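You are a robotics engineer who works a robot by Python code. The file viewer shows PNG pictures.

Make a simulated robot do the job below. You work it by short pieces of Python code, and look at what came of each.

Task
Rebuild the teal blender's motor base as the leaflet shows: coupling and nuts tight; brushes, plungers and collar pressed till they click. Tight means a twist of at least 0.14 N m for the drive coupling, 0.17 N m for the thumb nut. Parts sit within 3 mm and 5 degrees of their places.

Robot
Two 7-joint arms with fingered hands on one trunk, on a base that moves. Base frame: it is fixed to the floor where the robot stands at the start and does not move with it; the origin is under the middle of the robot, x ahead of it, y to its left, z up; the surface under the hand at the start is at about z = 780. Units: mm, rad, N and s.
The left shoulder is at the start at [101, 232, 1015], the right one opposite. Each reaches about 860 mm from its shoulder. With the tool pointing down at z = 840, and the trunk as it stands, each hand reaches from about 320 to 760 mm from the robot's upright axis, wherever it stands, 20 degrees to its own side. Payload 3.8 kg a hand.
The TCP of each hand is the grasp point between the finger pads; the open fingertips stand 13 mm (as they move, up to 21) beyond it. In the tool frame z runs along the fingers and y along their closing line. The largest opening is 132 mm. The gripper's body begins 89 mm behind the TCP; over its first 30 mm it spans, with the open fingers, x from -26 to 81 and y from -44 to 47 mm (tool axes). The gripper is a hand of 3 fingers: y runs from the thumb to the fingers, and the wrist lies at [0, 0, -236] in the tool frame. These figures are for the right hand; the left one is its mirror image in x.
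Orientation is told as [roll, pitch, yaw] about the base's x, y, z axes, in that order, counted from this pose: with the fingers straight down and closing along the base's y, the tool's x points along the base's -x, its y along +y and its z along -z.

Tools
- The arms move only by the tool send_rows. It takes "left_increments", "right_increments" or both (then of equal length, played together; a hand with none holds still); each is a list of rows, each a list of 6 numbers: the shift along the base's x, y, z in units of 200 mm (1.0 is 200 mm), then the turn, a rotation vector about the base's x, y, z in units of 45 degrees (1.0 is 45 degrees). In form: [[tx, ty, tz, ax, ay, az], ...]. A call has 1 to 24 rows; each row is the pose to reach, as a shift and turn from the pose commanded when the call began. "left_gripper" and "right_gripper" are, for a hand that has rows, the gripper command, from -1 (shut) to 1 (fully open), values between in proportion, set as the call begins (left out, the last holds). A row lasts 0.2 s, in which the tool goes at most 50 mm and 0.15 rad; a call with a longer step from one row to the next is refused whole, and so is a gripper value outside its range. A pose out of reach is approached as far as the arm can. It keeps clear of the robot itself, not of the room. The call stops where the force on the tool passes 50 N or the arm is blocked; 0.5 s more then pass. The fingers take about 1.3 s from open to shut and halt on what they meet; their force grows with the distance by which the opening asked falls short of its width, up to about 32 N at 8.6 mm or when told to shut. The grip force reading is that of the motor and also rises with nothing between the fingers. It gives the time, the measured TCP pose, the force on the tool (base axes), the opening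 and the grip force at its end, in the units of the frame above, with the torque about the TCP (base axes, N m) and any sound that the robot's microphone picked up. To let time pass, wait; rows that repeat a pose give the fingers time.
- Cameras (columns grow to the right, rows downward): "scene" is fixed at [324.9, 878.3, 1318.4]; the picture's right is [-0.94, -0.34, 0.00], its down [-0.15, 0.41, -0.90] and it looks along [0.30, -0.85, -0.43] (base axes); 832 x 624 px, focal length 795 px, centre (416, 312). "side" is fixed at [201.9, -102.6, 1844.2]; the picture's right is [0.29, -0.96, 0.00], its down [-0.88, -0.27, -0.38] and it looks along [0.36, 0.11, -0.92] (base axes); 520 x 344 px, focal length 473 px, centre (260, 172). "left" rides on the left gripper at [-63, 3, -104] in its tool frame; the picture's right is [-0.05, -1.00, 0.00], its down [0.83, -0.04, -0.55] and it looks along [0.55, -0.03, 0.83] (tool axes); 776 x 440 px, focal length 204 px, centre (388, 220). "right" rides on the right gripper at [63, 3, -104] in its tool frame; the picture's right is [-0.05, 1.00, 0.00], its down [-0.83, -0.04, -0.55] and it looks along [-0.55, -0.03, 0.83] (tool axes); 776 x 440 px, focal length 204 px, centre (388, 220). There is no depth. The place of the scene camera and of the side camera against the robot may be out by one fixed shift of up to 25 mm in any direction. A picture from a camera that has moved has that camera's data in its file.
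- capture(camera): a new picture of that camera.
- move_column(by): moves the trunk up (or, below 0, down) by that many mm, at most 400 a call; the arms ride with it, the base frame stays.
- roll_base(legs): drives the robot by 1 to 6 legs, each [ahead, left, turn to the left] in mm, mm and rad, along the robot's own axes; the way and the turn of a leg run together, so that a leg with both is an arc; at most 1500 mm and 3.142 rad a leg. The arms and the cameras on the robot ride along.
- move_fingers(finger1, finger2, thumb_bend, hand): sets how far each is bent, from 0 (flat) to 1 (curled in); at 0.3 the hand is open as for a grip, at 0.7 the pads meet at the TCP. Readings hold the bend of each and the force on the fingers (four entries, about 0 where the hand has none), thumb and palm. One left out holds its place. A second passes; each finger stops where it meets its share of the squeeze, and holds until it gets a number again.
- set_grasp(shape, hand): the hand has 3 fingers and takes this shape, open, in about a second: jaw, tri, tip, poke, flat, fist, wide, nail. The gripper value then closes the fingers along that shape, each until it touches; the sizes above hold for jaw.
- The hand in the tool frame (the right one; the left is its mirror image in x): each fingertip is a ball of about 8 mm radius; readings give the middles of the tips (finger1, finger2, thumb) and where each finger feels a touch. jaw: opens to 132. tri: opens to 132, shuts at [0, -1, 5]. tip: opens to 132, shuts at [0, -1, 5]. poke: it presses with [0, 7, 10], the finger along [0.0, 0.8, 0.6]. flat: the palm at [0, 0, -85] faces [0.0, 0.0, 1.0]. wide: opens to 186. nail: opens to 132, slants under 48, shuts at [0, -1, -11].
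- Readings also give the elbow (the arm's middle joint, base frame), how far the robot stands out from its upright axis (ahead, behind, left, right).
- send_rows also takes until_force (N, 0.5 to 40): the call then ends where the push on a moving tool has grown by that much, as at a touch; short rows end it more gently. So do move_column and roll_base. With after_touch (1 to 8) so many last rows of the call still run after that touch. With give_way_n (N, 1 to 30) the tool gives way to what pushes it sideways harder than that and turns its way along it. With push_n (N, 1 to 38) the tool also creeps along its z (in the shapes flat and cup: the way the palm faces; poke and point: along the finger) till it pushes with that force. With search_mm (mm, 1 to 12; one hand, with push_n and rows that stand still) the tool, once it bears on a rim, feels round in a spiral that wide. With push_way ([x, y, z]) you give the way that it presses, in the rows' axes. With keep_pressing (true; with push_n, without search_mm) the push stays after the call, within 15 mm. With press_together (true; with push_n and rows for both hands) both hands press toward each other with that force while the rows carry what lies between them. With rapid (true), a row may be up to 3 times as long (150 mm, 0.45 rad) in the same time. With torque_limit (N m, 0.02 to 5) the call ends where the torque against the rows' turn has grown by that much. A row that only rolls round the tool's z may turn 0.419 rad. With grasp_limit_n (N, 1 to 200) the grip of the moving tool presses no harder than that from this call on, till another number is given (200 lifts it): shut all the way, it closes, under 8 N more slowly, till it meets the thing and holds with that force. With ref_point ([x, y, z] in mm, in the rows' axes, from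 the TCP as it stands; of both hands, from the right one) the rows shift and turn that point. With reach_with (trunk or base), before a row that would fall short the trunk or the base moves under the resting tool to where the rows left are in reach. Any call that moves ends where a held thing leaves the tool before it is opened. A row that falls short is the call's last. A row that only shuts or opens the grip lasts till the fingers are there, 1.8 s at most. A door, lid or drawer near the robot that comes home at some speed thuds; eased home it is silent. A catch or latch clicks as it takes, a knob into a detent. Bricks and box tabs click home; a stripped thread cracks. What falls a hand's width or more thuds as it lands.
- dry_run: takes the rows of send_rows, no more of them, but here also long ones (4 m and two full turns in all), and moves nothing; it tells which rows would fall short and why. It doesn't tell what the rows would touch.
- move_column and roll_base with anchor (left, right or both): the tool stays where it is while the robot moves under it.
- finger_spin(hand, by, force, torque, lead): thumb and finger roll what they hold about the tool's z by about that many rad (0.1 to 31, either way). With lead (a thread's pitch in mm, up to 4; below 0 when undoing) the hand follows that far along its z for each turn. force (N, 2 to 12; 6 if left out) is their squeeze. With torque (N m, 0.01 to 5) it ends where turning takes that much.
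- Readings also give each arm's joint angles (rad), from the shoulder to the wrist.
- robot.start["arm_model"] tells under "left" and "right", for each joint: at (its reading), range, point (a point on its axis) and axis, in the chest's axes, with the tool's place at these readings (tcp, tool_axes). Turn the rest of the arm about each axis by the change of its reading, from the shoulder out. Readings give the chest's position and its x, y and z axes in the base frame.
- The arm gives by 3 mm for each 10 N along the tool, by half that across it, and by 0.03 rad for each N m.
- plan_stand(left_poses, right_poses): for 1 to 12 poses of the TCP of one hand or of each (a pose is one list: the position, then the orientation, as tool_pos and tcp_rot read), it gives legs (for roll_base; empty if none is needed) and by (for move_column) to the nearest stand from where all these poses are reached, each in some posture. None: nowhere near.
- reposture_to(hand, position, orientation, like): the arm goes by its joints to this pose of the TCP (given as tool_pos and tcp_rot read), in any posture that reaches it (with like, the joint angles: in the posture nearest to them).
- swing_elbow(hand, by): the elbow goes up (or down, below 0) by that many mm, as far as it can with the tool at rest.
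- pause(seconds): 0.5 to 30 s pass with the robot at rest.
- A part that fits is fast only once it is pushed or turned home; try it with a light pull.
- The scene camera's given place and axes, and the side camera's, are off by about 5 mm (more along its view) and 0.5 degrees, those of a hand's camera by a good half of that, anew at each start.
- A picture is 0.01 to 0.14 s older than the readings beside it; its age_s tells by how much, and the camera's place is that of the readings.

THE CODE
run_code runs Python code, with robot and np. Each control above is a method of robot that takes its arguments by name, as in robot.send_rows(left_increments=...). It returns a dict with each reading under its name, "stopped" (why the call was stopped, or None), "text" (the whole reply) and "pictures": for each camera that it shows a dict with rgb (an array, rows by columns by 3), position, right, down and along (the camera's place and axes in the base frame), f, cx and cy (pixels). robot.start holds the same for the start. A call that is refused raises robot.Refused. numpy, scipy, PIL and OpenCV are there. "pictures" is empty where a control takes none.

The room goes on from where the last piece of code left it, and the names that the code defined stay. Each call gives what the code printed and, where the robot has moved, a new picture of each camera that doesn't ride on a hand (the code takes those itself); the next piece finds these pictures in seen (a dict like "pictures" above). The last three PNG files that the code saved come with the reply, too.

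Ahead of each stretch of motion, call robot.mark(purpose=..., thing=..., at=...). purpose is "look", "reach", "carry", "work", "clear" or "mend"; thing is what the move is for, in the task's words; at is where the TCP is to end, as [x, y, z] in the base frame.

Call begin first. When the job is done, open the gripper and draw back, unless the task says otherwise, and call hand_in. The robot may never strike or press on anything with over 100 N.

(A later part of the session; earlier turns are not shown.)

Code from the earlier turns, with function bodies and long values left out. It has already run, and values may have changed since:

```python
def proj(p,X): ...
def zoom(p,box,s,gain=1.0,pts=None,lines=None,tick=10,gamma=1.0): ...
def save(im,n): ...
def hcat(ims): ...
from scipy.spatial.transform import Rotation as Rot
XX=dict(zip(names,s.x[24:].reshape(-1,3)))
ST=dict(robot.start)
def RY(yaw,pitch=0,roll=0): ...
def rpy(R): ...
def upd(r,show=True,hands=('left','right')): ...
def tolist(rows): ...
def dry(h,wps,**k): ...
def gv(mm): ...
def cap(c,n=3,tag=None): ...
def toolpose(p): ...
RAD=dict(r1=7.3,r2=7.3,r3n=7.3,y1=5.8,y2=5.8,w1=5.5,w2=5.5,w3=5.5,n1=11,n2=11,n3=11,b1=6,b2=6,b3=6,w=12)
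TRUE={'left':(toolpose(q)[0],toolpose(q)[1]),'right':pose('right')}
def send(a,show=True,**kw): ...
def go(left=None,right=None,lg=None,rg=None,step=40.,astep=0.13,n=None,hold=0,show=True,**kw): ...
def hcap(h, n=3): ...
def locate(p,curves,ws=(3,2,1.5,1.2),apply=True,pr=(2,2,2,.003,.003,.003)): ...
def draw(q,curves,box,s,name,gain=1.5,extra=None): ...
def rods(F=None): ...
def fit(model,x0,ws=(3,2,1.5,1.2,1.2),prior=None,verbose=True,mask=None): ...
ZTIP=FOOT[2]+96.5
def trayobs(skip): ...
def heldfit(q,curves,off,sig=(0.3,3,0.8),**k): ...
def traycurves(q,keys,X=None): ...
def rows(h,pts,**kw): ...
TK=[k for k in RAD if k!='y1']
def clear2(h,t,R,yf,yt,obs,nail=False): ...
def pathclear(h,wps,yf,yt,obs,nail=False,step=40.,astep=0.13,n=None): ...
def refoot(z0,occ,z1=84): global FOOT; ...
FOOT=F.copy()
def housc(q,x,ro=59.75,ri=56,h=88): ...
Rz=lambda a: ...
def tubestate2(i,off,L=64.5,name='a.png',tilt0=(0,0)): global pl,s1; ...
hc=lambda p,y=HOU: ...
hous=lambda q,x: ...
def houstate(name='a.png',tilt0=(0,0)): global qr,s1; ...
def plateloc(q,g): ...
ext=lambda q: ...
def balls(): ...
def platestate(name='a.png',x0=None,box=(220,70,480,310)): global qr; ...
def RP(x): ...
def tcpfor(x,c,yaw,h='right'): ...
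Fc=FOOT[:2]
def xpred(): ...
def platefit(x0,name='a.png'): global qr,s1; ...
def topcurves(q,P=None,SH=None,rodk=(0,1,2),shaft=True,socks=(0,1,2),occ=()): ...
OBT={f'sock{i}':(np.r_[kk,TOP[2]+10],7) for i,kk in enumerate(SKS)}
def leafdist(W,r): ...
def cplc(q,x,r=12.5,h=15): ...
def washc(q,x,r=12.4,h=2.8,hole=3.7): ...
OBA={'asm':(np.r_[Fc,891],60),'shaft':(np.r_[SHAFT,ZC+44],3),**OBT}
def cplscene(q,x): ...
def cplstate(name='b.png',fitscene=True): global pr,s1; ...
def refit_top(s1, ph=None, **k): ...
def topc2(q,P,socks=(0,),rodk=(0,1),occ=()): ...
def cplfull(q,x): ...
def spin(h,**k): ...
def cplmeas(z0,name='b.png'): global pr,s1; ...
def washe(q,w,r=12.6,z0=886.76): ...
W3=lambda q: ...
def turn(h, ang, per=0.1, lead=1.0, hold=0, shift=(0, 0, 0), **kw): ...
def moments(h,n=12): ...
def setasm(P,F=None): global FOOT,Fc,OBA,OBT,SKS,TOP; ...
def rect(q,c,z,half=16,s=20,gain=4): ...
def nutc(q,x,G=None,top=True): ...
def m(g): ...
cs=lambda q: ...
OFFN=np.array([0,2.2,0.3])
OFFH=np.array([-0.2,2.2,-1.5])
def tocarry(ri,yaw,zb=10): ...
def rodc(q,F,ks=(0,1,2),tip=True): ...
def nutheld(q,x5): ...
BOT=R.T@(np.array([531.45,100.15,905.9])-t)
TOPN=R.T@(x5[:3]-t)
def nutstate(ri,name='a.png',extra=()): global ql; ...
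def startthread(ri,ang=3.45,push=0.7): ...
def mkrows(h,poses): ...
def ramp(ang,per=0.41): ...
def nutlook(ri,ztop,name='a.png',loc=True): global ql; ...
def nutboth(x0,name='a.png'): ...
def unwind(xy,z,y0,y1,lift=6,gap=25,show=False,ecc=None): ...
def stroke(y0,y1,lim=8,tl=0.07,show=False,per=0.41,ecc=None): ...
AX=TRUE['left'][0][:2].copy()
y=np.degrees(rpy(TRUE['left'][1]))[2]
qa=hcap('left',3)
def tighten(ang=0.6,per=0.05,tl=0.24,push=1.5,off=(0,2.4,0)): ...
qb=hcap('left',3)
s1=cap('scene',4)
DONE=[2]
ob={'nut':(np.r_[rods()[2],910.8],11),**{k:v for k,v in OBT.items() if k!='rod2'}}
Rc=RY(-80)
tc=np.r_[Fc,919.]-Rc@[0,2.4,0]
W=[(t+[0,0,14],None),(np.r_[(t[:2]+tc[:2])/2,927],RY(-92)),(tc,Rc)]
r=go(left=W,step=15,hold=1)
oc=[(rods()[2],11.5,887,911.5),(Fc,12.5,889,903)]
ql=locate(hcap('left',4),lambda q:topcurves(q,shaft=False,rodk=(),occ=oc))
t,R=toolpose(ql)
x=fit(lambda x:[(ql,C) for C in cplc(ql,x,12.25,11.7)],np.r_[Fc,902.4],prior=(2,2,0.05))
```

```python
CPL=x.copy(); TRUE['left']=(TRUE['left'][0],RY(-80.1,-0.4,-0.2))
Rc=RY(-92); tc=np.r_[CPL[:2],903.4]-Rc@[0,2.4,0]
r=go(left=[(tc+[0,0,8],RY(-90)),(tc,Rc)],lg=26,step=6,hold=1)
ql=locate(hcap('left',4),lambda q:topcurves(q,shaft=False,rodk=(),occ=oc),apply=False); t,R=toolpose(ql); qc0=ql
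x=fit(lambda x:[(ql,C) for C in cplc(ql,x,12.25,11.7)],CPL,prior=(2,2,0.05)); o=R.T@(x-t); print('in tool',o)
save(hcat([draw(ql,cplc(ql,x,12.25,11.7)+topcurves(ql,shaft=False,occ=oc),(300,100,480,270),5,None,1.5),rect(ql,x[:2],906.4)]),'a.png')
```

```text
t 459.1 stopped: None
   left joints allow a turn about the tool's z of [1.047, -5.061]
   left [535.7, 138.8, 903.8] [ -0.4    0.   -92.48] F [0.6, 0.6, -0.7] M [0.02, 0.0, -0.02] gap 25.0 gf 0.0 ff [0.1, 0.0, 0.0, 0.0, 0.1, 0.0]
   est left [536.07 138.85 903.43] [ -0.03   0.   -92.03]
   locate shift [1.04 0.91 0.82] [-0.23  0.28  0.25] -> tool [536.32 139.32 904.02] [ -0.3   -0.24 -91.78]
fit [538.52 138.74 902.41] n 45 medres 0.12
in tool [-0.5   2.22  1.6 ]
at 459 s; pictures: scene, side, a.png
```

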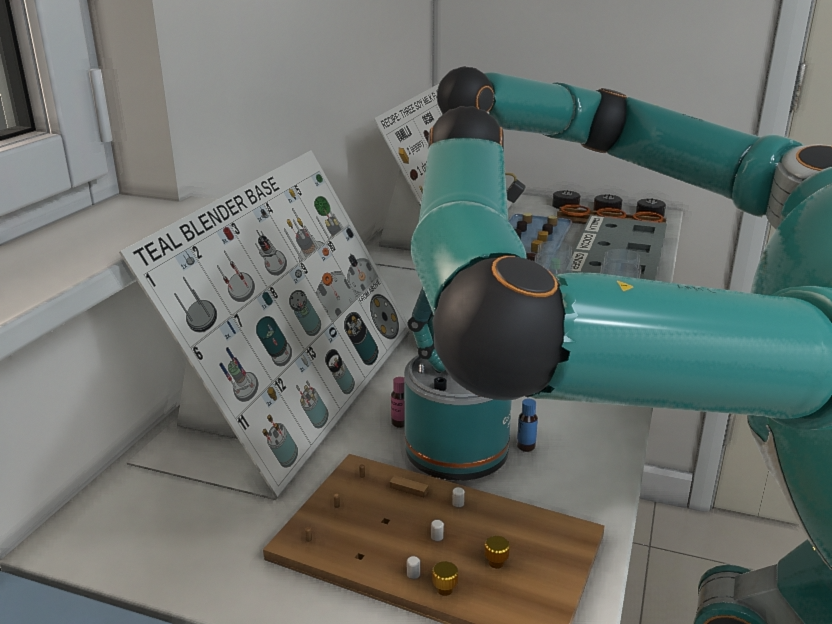

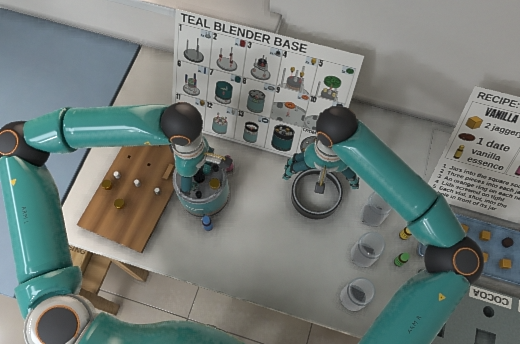

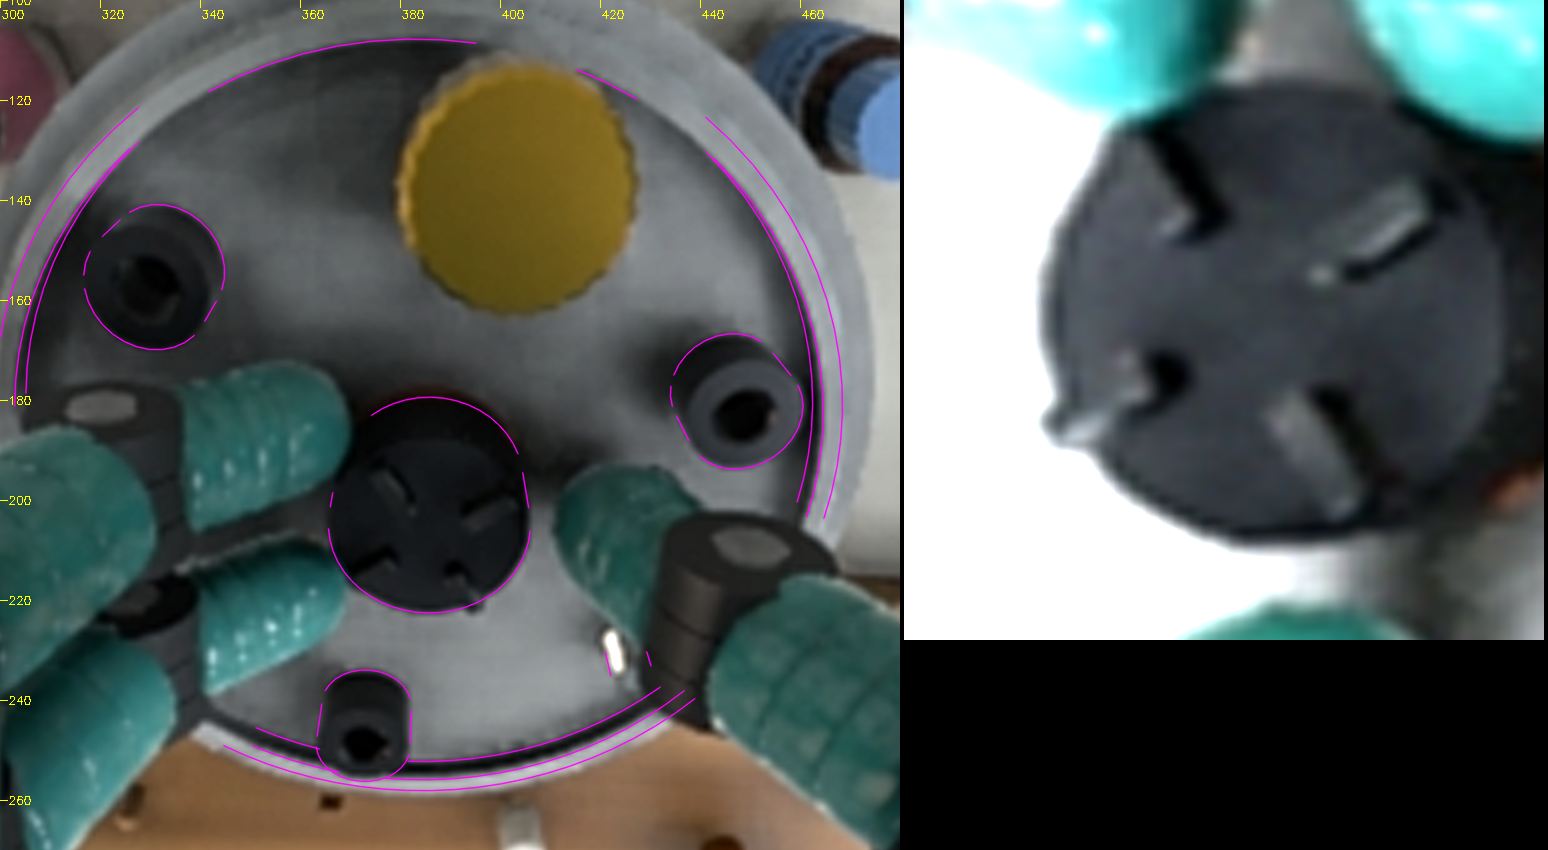

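```python
robot.mark(purpose='work',thing='drive coupling',at=[float(v) for v in tc])
r=send({'left_increments':tolist([[0,0,-0.8/200,0,0,0]]*2),'left_gripper':-1},grasp_limit_n=28); print(r['left_fingertips'])
r=tighten(ang=0.15,per=0.05,tl=0.24,push=1.2)
for i in range(4):
    if r['stopped'] or r['left_moment'][2]>=0.215: break
    r=tighten(ang=0.1,per=0.05,tl=0.2,push=0)
r=robot.pause(seconds=0.5); print(r['left_moment'],r['left_mean force'])
ql=locate(hcap('left',4),lambda q:topcurves(q,shaft=False,rodk=(),occ=oc),apply=False,ws=(5,4,3,2,1.5,1.2),pr=(3,3,1,.003,.003,.04)); t,R=toolpose(ql)
save(hcat([draw(ql,topcurves(ql,shaft=False,occ=oc),(300,100,480,270),3.7,None,1.5),rect(qc0,x[:2],906.4),rect(ql,x[:2],906.4)]),'a.png')
```

```text
t 460.2 stopped: None
   left_touch [[-9.2, 10.6, 3.4], [7.4, 11.1, 4.3], [0.7, -9.3, 2.7]]
   left joints allow a turn about the tool's z of [1.047, -5.061]
   left [536.4, 139.9, 902.4] [ -0.4    0.06 -92.3 ] F [-0.7, -0.5, -0.6] M [0.0, -0.05, 0.08] gap 16.4 gf 27.9 ff [13.0, 12.7, 0.0, 0.0, 24.4, 0.0]
   est left [536.07 138.85 902.63] [ -0.03   0.   -92.03]
[[-12.5, 14.1, 4.6], [11.6, 15.2, 4.5], [0.5, -15.0, 3.5]]
t 461.2 stopped: None
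   left_touch [[-8.4, 11.0, 5.6], [7.3, 12.1, 3.8], [0.8, -9.8, 2.1]]
   left joints allow a turn about the tool's z of [1.047, -5.061]
   left [536.0, 140.3, 902.7] [  -0.34    0.06 -100.78] F [-2.4, 0.0, -0.4] M [-0.02, -0.01, 0.2] gap 16.3 gf 28.2 ff [12.8, 16.2, 0.1, 0.1, 27.0, 0.1]
   turned 8.5 deg [[-12.5, 14.1, 4.6], [12.0, 14.1, 3.2], [0.5, -15.0, 3.5]]
t 461.9 stopped: None
   left_touch [[-8.6, 11.1, 4.9], [7.4, 12.5, 4.0], [1.0, -10.0, 3.4]]
   left joints allow a turn about the tool's z of [0.873, -5.236]
   left [536.4, 138.9, 903.8] [  -0.11    0.   -106.17] F [1.8, 0.4, -0.5] M [0.0, -0.02, 0.24] gap 16.3 gf 27.2 ff [13.7, 17.4, 0.1, 0.0, 25.9, 0.0]
   turned 5.4 deg [[-12.5, 14.1, 4.6], [12.0, 14.1, 3.2], [0.5, -15.0, 3.5]]
[-0.01, -0.06, 0.25] [1.75, 1.14, 0.0]
   locate shift [3.91 0.25 1.01] [-0.26  0.03  3.61] -> tool [536.2  139.88 902.16] [   0.01   -0.26 -102.28]
at 462 s; pictures: scene, side, a.png
```

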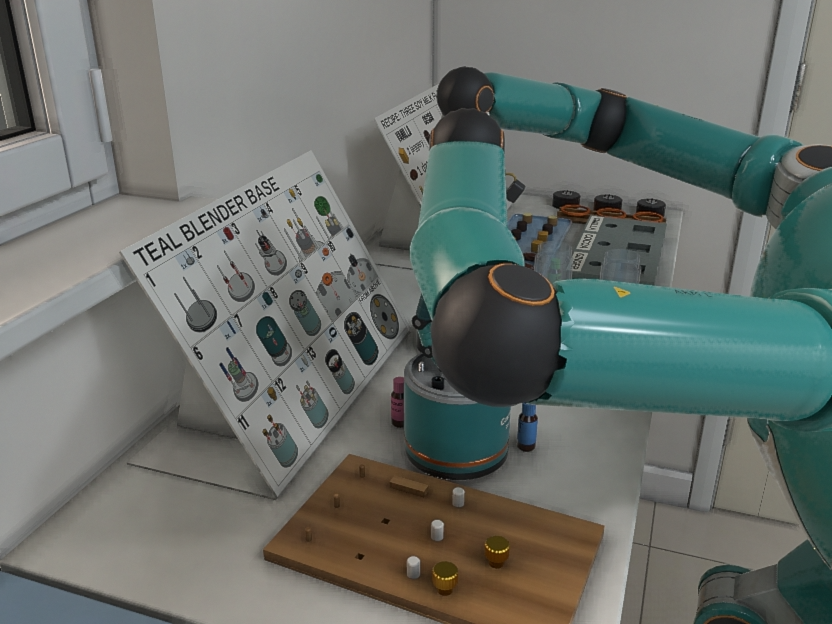

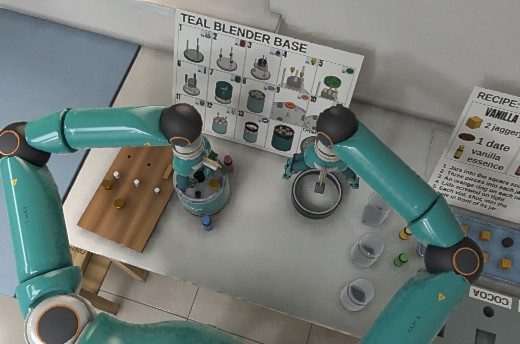

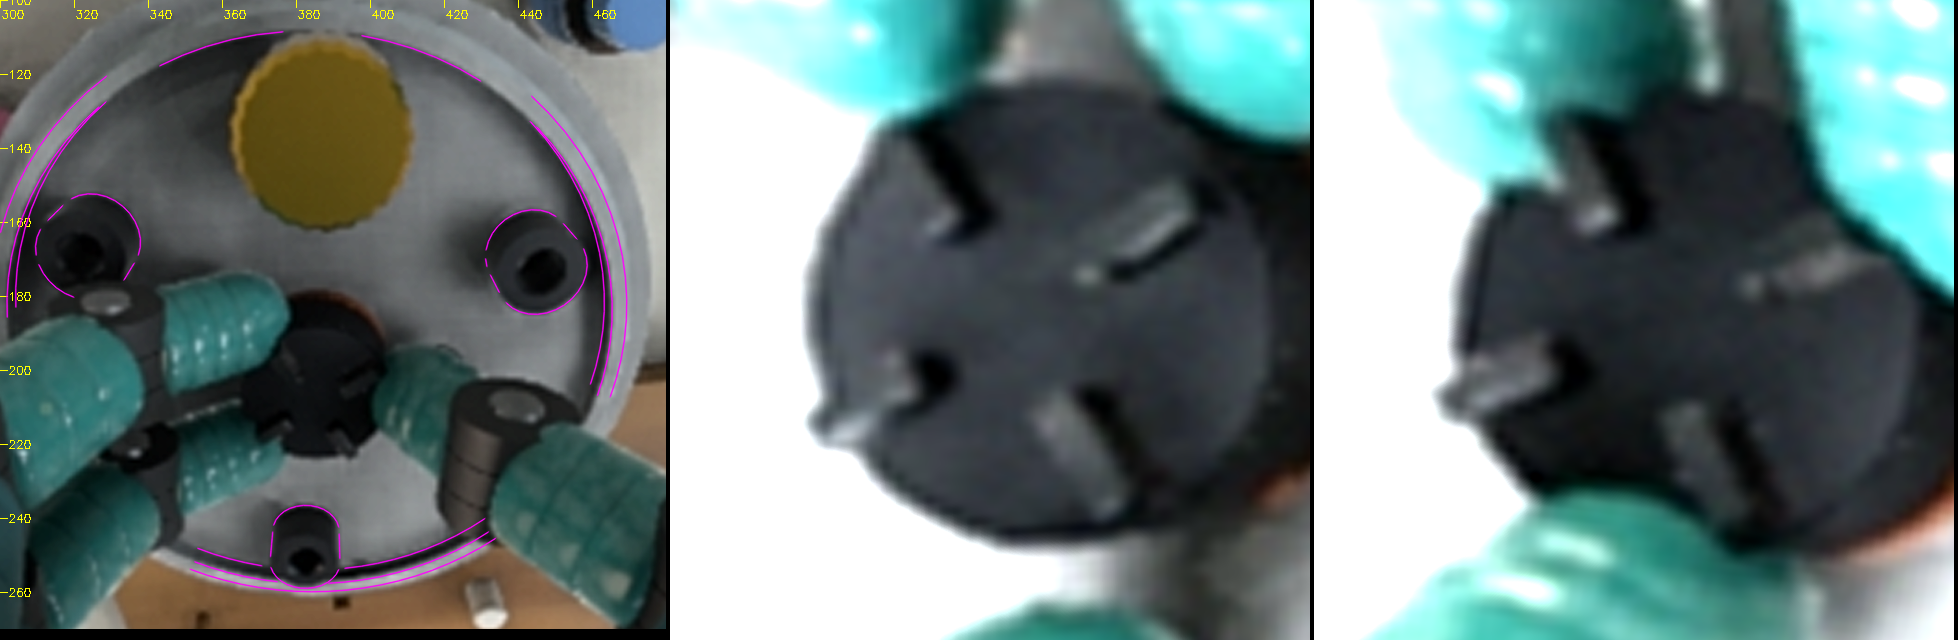

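```python
robot.mark(purpose='clear',thing='drive coupling',at=[536.,139.,930.])
TRUE['left']=(np.array([536.4,139.3,902.2]),RY(-106,0,0))
r=send({'left_increments':tolist([[0]*6,[0,0,6/200,0,0,0],[0,0,20/200,0,0,0]]),'left_gripper':gv(26)},grasp_limit_n=200)
def topick(k,yaw,off=None,roll=2.5,zpass=945):
    off=OFFN if off is None else off
    Rn=RY(yaw,0,roll); tn=XX[k]-Rn@off; t1=TRUE['left'][0]; y1=np.degrees(rpy(TRUE['left'][1]))[2]; d=tn[:2]-t1[:2]
    f=lambda s:RY(y1+(yaw-y1)*s,0,roll*s)
    return [(np.r_[t1[:2]+d*0.1,zpass-5],f(0.15)),(np.r_[t1[:2]+d*0.6,zpass-5],f(0.55)),(np.r_[tn[:2]-d*0.03,870],f(0.92)),(tn+[0,0,25],Rn)],tn,Rn
W,tn,Rn=topick('n2',30)
nutobs=lambda:{'nut%d'%j:(np.r_[rods()[j],911],11.5) for j in DONE}
print(pathclear('left',W+[(tn,Rn)],27,27,{**OBA,**nutobs(),**{k:v for k,v in trayobs([]).items() if k in TK and k!='n2'}},astep=0.145)); d=dry('left',W,astep=0.145)
if 'every row' in d['text']:
    robot.mark(purpose='reach',thing='thumb nut',at=[float(v) for v in tn])
    r=go(left=W,lg=36,astep=0.145); print(r['left_joint angles'])
    ql=hcap('left',4); t,R=TRUE['left']; c,o=heldfit(ql,nutc,R.T@(XX['n2']-t),sig=(2,2,0.3)); print('seen at',c,'model',XX['n2'])
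    s1=cap('scene',5); xs=refit_top(s1,socks=(0,2),rodk=(0,1))
    save(draw(ql,nutc(ql,c)+traycurves(ql,TK),(280,60,500,260),5,None,1.3),'a.png')
```

```text
t 464.1 stopped: None
   left joints allow a turn about the tool's z of [0.873, -5.236]
   left [535.6, 140.4, 922.8] [  -0.06   -0.06 -106.74] F [0.2, -0.3, 0.1] M [-0.01, -0.04, 0.01] gap 25.0 gf 0.1 ff [0.1, 0.1, 0.1, 0.1, 0.1, 0.1]
   est left [536.37 139.34 922.22] [  -0.     -0.   -106.02]
(19, {'cpl': (9.7, array([536., 141., 924.])), 'sock2': (14.5, array([536., 140., 923.])), 'nut2': (17.1, array([536., 140., 923.])), 'rod0': (17.4, array([536., 140., 923.]))})
18 every row is in reach
left fingertips at the last pose, as now bent (base frame): [[450.0, 336.0, 839.0], [430.0, 324.0, 839.0], [459.0, 295.0, 839.0]]
t 468.2 stopped: None
   left joints allow a turn about the tool's z of [2.793, -2.967]
   left [449.5, 312.4, 843.4] [ 2.18  0.11 29.05] F [1.1, 1.1, 0.1] M [0.01, -0.04, 0.0] gap 35.5 gf 0.0 ff [0.0, 0.1, 0.0, 0.1, 0.0, 0.1]
   est left [449.63 312.58 842.68] [ 2.37  0.05 29.62]
[2.03, 1.834, -1.321, 2.335, -1.309, 1.522, -0.094]
fit [ 1.23  0.47 25.76] n 49 medres 0.22
   in tool [ 1.23  0.47 25.76]
seen at [447.78 313.3  816.98] model [448.6  314.61 817.  ]
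fit [539.85 138.16  14.62] n 201 medres 0.27
at 468 s; pictures: scene, side, a.png
```

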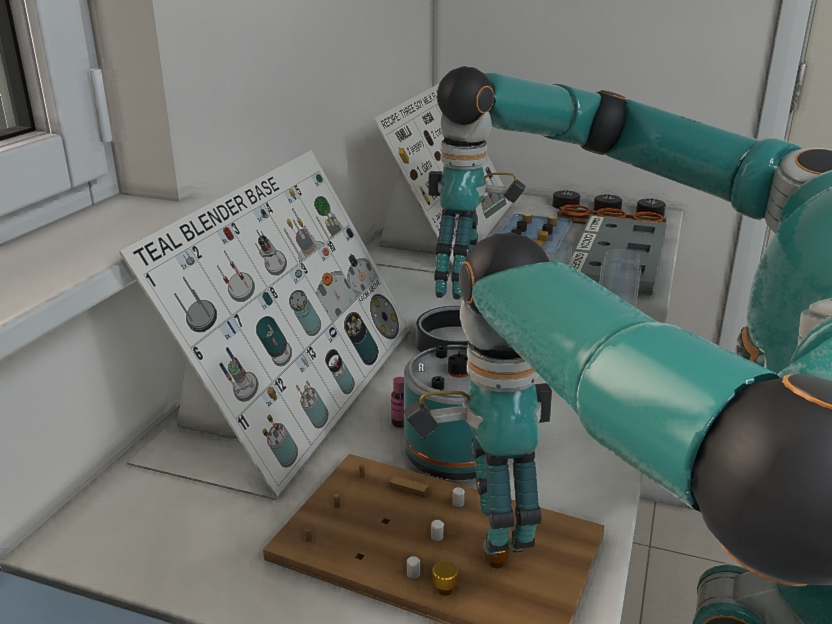

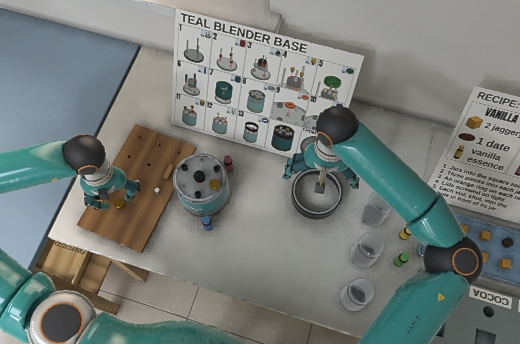

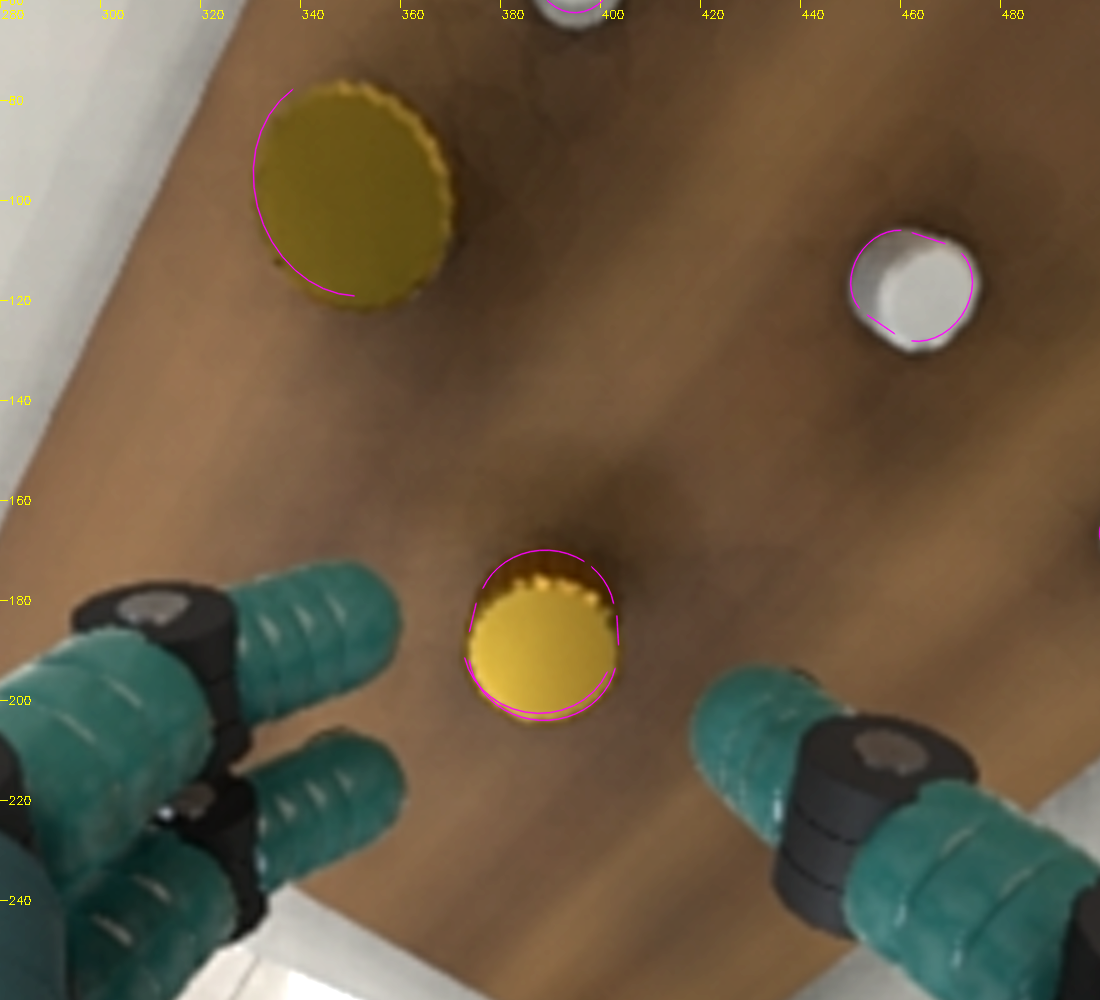

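```python
setasm([xs[0]+0.3,xs[1]-0.1,886.76,xs[2]],[xs[0]+0.3,xs[1]-0.1,799.15,xs[2]-0.4])
def picknut(k,yaw):
    global ql,c,o
    ql=locate(ql,lambda q:traycurves(q,[j for j in TK if j[0]=='w'])+[C for j in TK if j[0]=='n' for C in nutc(q,XX[j])])
    Rn=RY(yaw,0,3.5); tn=XX[k]-Rn@np.array([0,2.2,-0.5])
    r=go(left=[(tn,Rn)],step=9,hold=1)
    ql=hcap('left',3); c,o=heldfit(ql,nutc,OFFN,sig=(2,2,1)); A=draw(ql,nutc(ql,c),(340,160,440,240),8,None,1.3)
    if abs(o[0]+0.6)>2 or abs(o[1]-2.2)>2: save(A,'a.png'); print('off'); return False
    r=send({'left_increments':[[0]*6]*3,'left_gripper':gv(5)},grasp_limit_n=9); print(r['left_fingertips'])
    if r['left_finger_gap']<12: print('no hold'); return False
    robot.mark(purpose='carry',thing='thumb nut',at=[float(rods()[RI][0]),float(rods()[RI][1]),928.])
    r=rows('left',[[0,0,2],[0,0,8],[0,0,20]])
    ql=hcap('left',3); c,o=heldfit(ql,nutc,OFFH,sig=(2,2,1)); save(hcat([A,draw(ql,nutc(ql,c),(340,160,440,240),8,None,1.3)]),'b.png')
    TK.remove(k); RAD.pop(k); return r['left_finger_gap']>12
def tocarry(ri,yaw,zb=10,roll=4.2):
    Rt=RY(yaw,0,roll); tt=np.r_[rods()[ri],ZTIP+zb]-Rt@BOT; t1=TRUE['left'][0]
    dirv=(tt-t1)[:2]; L=np.linalg.norm(dirv); dirv/=L
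    y1=np.degrees(rpy(TRUE['left'][1]))[2]
    return [(np.r_[t1[:2]+dirv*min(35,L*0.15),905],RY(y1+(yaw-y1)*0.25,0,roll)),(np.r_[t1[:2]+dirv*min(100,L*0.4),945],RY(y1+(yaw-y1)*0.55,0,roll)),(np.r_[tt[:2]-dirv*20,942],RY(y1+(yaw-y1)*0.95,0,roll)),(tt,Rt)]
RI=0
if picknut('n2',30):
    W=tocarry(0,150)
    print(pathclear('left',W,15,16,{**OBA,**nutobs()},astep=0.14)); d=dry('left',W,astep=0.14)
    if 'every row' in d['text']:
        r=go(left=W,astep=0.14); print(r['left_joint angles'],r['left_elbow'])
        s1=cap('scene',5); print(refit_top(s1,socks=(0,1),rodk=(0,1)))
        b,e=nutstate(0)
```

```text
locate shift [ 1.09  0.53 -0.9 ] [-0.07  0.01 -0.53] -> tool [450.42 313.48 841.83] [ 2.31  0.09 29.09]
t 469.5 stopped: None
   left joints allow a turn about the tool's z of [2.967, -2.967]
   left [448.7, 310.0, 817.3] [ 3.09 -0.11 30.08] F [-0.2, -0.3, -0.9] M [-0.02, 0.02, 0.0] gap 35.5 gf 0.0 ff [0.0, 0.0, 0.0, 0.0, 0.0, 0.0]
   est left [449.64 312.6  816.41] [ 3.48 -0.01 30.  ]
fit [-0.83  2.25 -0.39] n 49 medres 0.11
   in tool [-0.83  2.25 -0.39]
t 470.8 stopped: None
   left_mean force [0.14, 0.05, 0.01]
   left_touch [[-8.4, 10.0, 4.6], [6.6, 10.7, 4.3], [-0.2, -9.3, 4.2]]
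   right_mean force [0.01, -0.13, -0.18]
   left joints allow a turn about the tool's z of [2.967, -2.967]
   left [448.6, 310.2, 817.2] [ 3.09  0.   30.08] F [0.0, 0.6, 0.3] M [-0.01, 0.02, -0.03] gap 16.5 gf 8.2 ff [3.9, 2.3, 0.0, 0.0, 6.3, 0.0]
   est left [449.64 312.6  816.41] [ 3.48 -0.01 30.  ]
[[-11.6, 16.2, 5.3], [12.5, 14.6, 4.0], [-0.3, -16.3, 2.6]]
t 471.8 stopped: None
   left_touch [[-8.0, 10.0, 5.3], [6.4, 10.9, 3.6], [-0.5, -9.1, 4.2]]
   left joints allow a turn about the tool's z of [2.967, -2.967]
   left [447.0, 311.4, 837.8] [ 3.09 -0.11 30.08] F [0.2, -0.8, 0.3] M [-0.03, -0.02, 0.03] gap 16.2 gf 8.4 ff [3.8, 2.5, 0.0, 0.0, 6.4, 0.0]
   est left [449.55 312.56 836.46] [ 3.47 -0.01 30.01]
fit [-1.56  2.27 -2.39] n 38 medres 0.18
   in tool [-1.56  2.27 -2.39]
(17, {'cpl': (12.4, array([581., 149., 928.])), 'rod0': (21.6, array([581., 149., 928.])), 'asm': (22.4, array([581., 149., 928.])), 'sock2': (25.0, array([581., 149., 928.]))})
17 every row is in reach
left fingertips at the last pose, as now bent (base frame): [[563.0, 142.0, 925.0], [583.0, 130.0, 926.0], [588.0, 163.0, 924.0]]
t 475.5 stopped: None
   left_touch [[-8.7, 10.0, 5.3], [7.7, 10.4, 4.6], [-0.3, -8.6, 4.1]]
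   left joints allow a turn about the tool's z of [5.236, -0.873]
   left [580.0, 149.5, 928.9] [  3.9    0.06 150.  ] F [0.4, 0.5, -0.7] M [0.0, 0.02, 0.0] gap 16.2 gf 8.3 ff [3.9, 2.6, 0.1, 0.0, 6.4, 0.0]
   est left [580.84 149.5  928.09] [  4.08   0.02 150.  ]
[2.347, 1.196, -1.421, 1.735, -1.169, 1.618, 2.117] [417.7, 406.2, 1131.5]
fit [539.38 138.49  14.47] n 221 medres 0.26
[539.38 138.49  14.47]
   locate shift [ 0.18 -0.2   0.36] [-0.01 -0.02  0.23] -> tool [581.2  149.49 928.48] [  4.07   0.05 150.23]
fit [579.17 148.51 930.51] n 39 medres 0.21
nut top [579.17 148.51 930.51] moved in tool [-0.97 -0.24  0.03] bottom [579.65 148.13 906.59] err [ 0.15 -0.02]
at 476 s; pictures: scene, side, b.png, a.png
```

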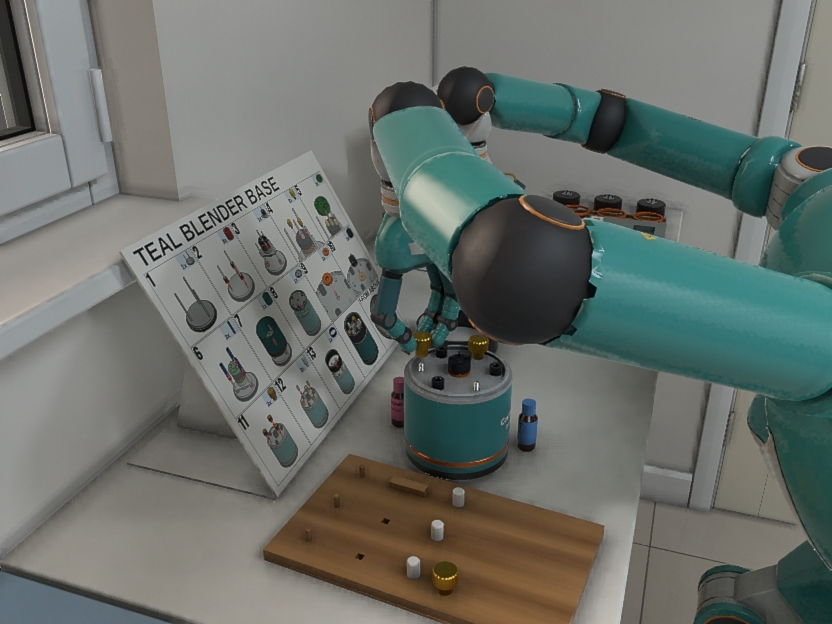

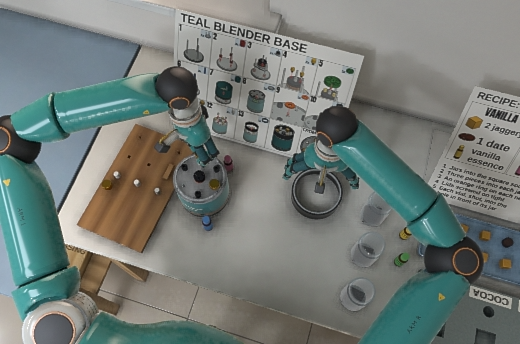

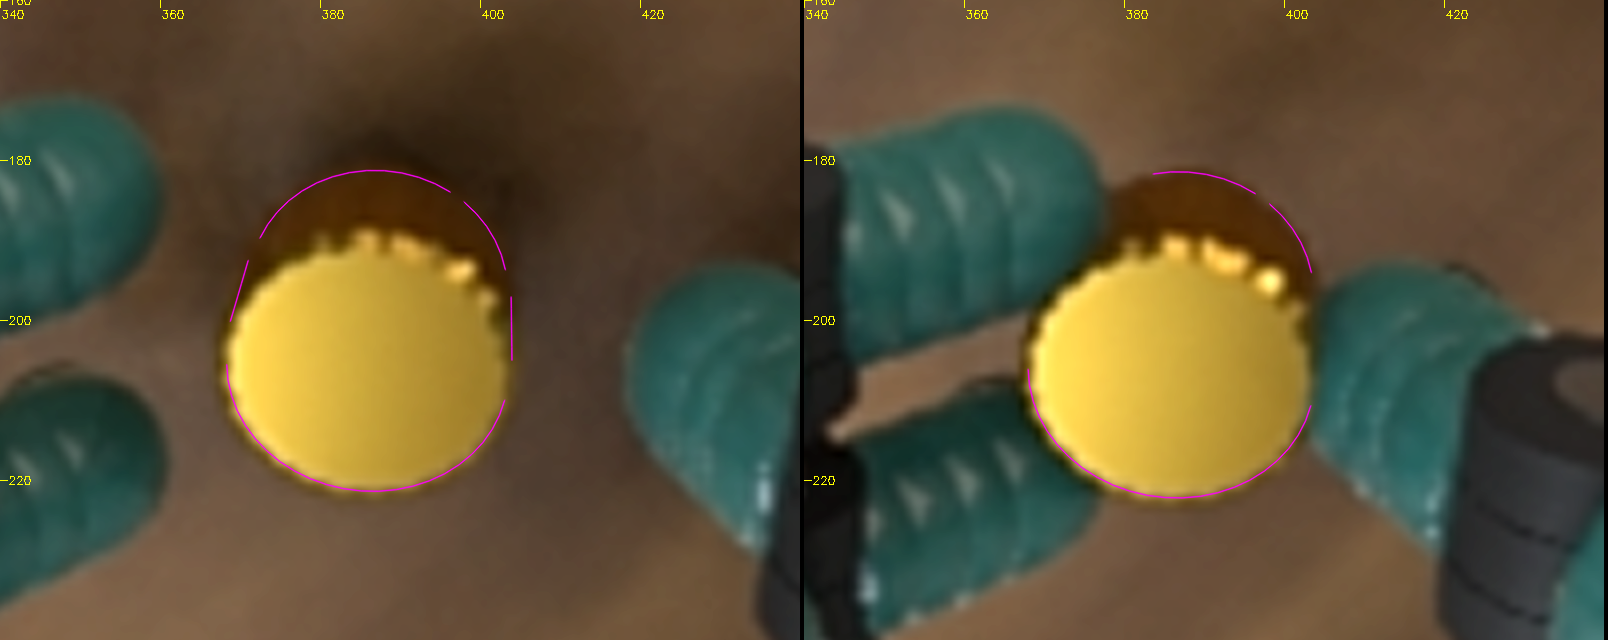

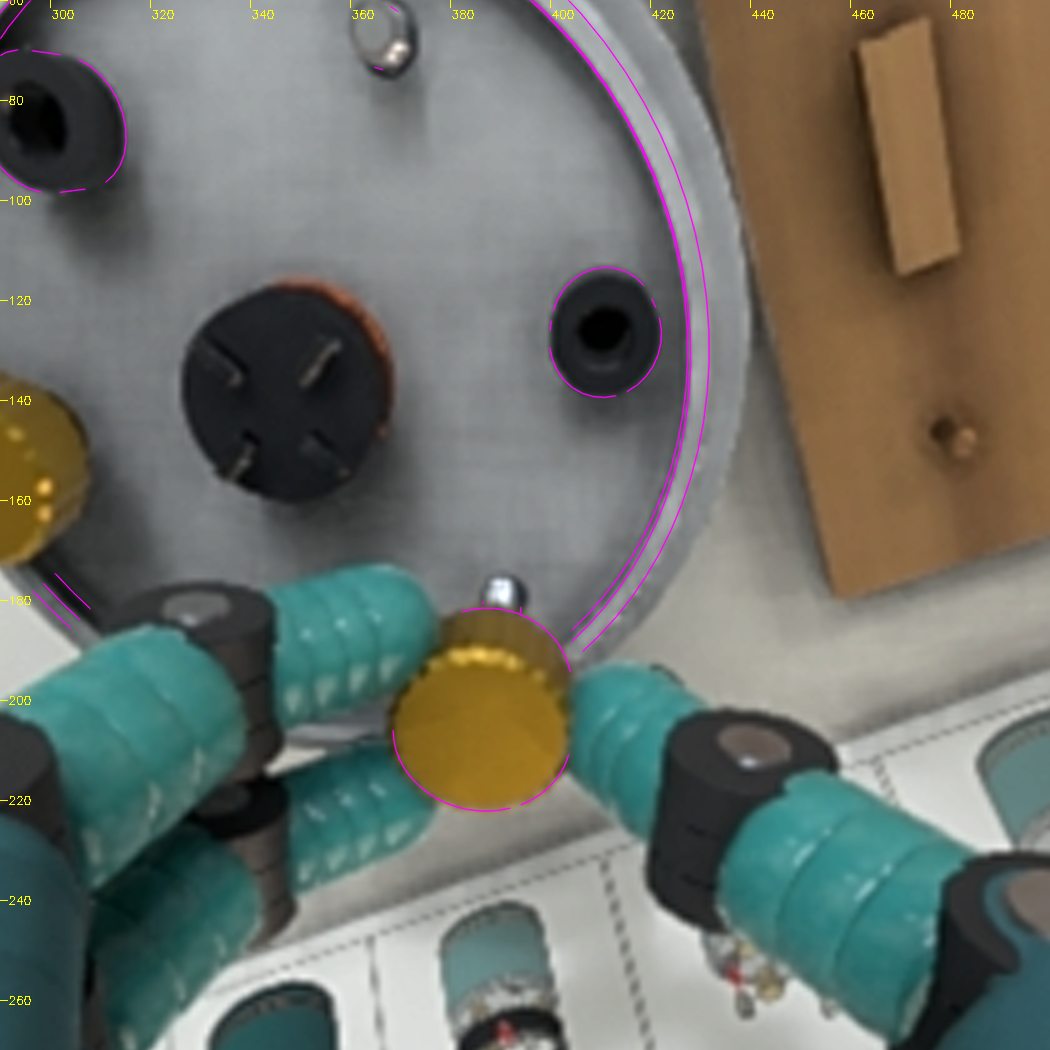

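```python
def nutalign(ri,name='a.png',socks=(0,1),rodk=(0,1),usescene=True):
    global ql,s1,BOT,TOPN
    s1=cap('scene',5)
    if usescene:
        xs=refit_top(s1,socks=socks,rodk=rodk); setasm([xs[0]+0.3,xs[1]-0.1,886.76,xs[2]],[xs[0]+0.3,xs[1]-0.1,799.15,xs[2]-0.3])
    t,R=TRUE['left']; c=t+R@TOPN
    oc=[(c[:2],11.3,c[2]-14,c[2]),(Fc,12.5,889,903)]+[(rods()[j],11.5,887,911.5) for j in DONE]
    ql=locate(hcap('left',5),lambda q:topcurves(q,shaft=False,rodk=(),occ=oc)); t,R=toolpose(ql); c=t+R@TOPN
    x5=fit(lambda x:[(ql,C) for C in nutheld(ql,x)]+([(s1,C) for C in nutheld(s1,x)] if usescene else []),np.r_[c,0,0],prior=(1,1,1,.06,.06),ws=(2,1.5,1.2,1)); bot=x5[:3]+Rot.from_rotvec([x5[3],x5[4],0]).apply([0,0,-24])
    print('tool',R.T@(x5[:3]-t),'tilt',np.degrees(x5[3:]),'bottom',bot,'in tool',R.T@(bot-t),'rod',rods()[ri],'err',rods()[ri]-bot[:2]); u=proj(s1,x5[:3])
    save(hcat([draw(ql,nutheld(ql,x5)+rodc(ql,FOOT),(360,165,415,230),13,None,1.6),zoom(s1,(u[0]-20,u[1]-12,u[0]+20,u[1]+46),14,2.0),draw(s1,nutheld(s1,x5)+rodc(s1,FOOT,tip=False),(u[0]-20,u[1]-12,u[0]+20,u[1]+46),14,None,2.0)]),name)
    return x5,bot
x5,bot=nutalign(0)
```

```text
fit [539.38 138.49  14.48] n 222 medres 0.25
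   locate shift [-0.42  0.33  0.03] [ 0.01 -0.01 -0.09] -> tool [580.74 149.75 928.53] [  4.06   0.05 150.14]
fit [578.81 148.71 930.39  -0.     0.01] n 115 medres 0.16
tool [-1.16  1.99 -1.73] tilt [-0.12  0.34] bottom [578.66 148.66 906.39] in tool [-1.28  0.41 22.21] rod [579.33 148.41] err [ 0.67 -0.25]
at 476 s; pictures: a.png
```

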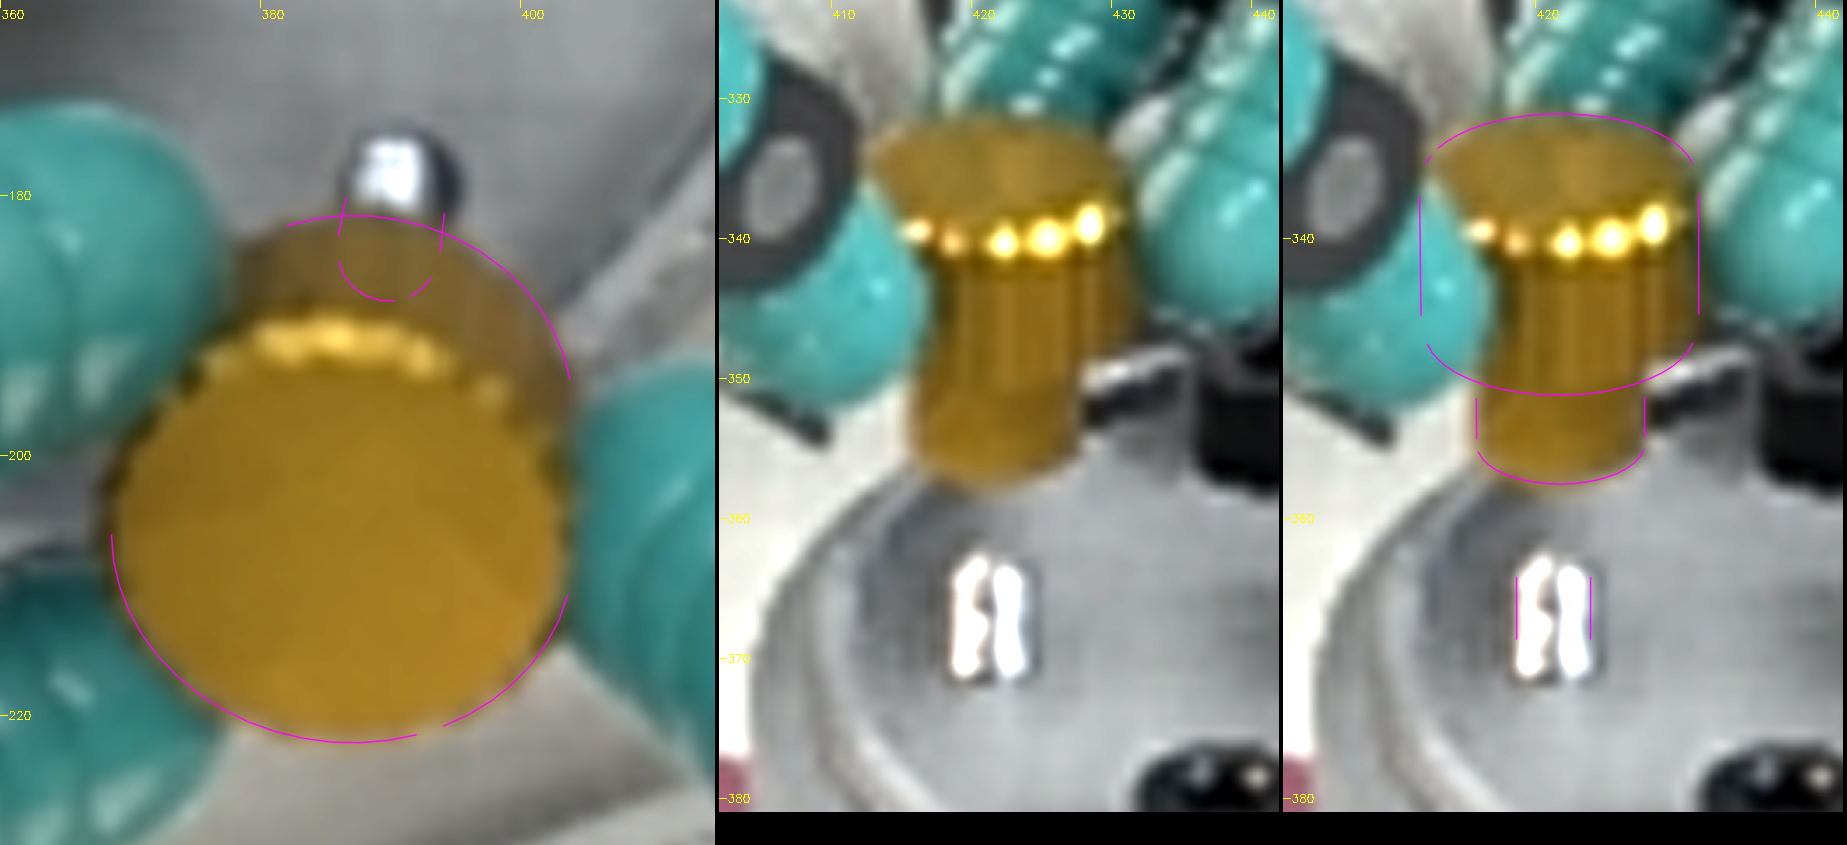

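```python
t,R=TRUE['left']; BOT=R.T@(bot-t); TOPN=R.T@(x5[:3]-t)
def seatnut(ri,e):
    g=(TRUE['left'][0]+TRUE['left'][1]@BOT)[2]-ZTIP
    P=[[e[0]*0.6,e[1]*0.6,-g*0.25],[e[0],e[1],-g*0.6],[e[0],e[1],-g*0.88]]+[[e[0],e[1],-g*0.88-0.85*(i+1)] for i in range(11)]
    r=rows('left',P,until_force=2.5); b,e=nutstate(ri); return r,b
r,b=seatnut(0,[0.45,-0.15])
if r['stopped'] and b[2]<892.6:
    ZS=b[2]+24; TOT=np.degrees(startthread(0,ang=2.9)); print(ZS)
```

```text
t 478.3 stopped: stopped in row 12 (left hand): the force on the tool changed by as much as was asked; the commanded pose now lies on the row's line, as far along as the tool got
   left_touch [[-7.8, 11.5, 5.2], [6.5, 11.4, 4.3], [0.2, -9.2, 3.7]]
   left joints allow a turn about the tool's z of [5.236, -0.873]
   stopped in row 12 (left hand) the force on the tool changed by as much as was asked; the commanded pose now lies on the row's line, as far along as the tool got
   left [580.7, 149.6, 914.5] [  3.9    0.17 149.89] F [0.5, -0.6, -0.4] M [-0.03, -0.02, 0.01] gap 16.9 gf 6.4 ff [4.2, 2.5, 0.0, 0.0, 5.0, 0.0]
   est left [580.7 149.6 914.5] [  4.06   0.05 150.14]
   locate shift [-0.05  0.44 -1.47] [ 0.01 -0.06 -0.22] -> tool [580.61 149.85 913.08] [  4.03   0.1  149.92]
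fit [578.43 148.62 915.22] n 42 medres 0.16
nut top [578.43 148.62 915.22] moved in tool [-0.11  0.31 -0.25] bottom [578.55 148.77 890.96] err [ 0.78 -0.36]
t 482.8 stopped: None
   left_touch [[-7.9, 9.4, 4.9], [6.7, 9.9, 3.7], [-0.5, -8.7, 4.2]]
   left joints allow a turn about the tool's z of [2.269, -3.665]
   left [577.5, 146.3, 913.2] [  4.41  -0.23 -16.21] F [-0.3, -2.3, 1.1] M [-0.01, 0.01, -0.01] gap 15.9 gf 9.0 ff [4.6, 2.8, 0.0, 0.0, 7.2, 0.0]
   turned 2.9 [2.161, 1.1, -1.182, 1.796, -1.375, 1.798, -0.646] [444.2, 391.1, 1093.4]
914.9584256891965
at 483 s; pictures: scene, side, a.png
```

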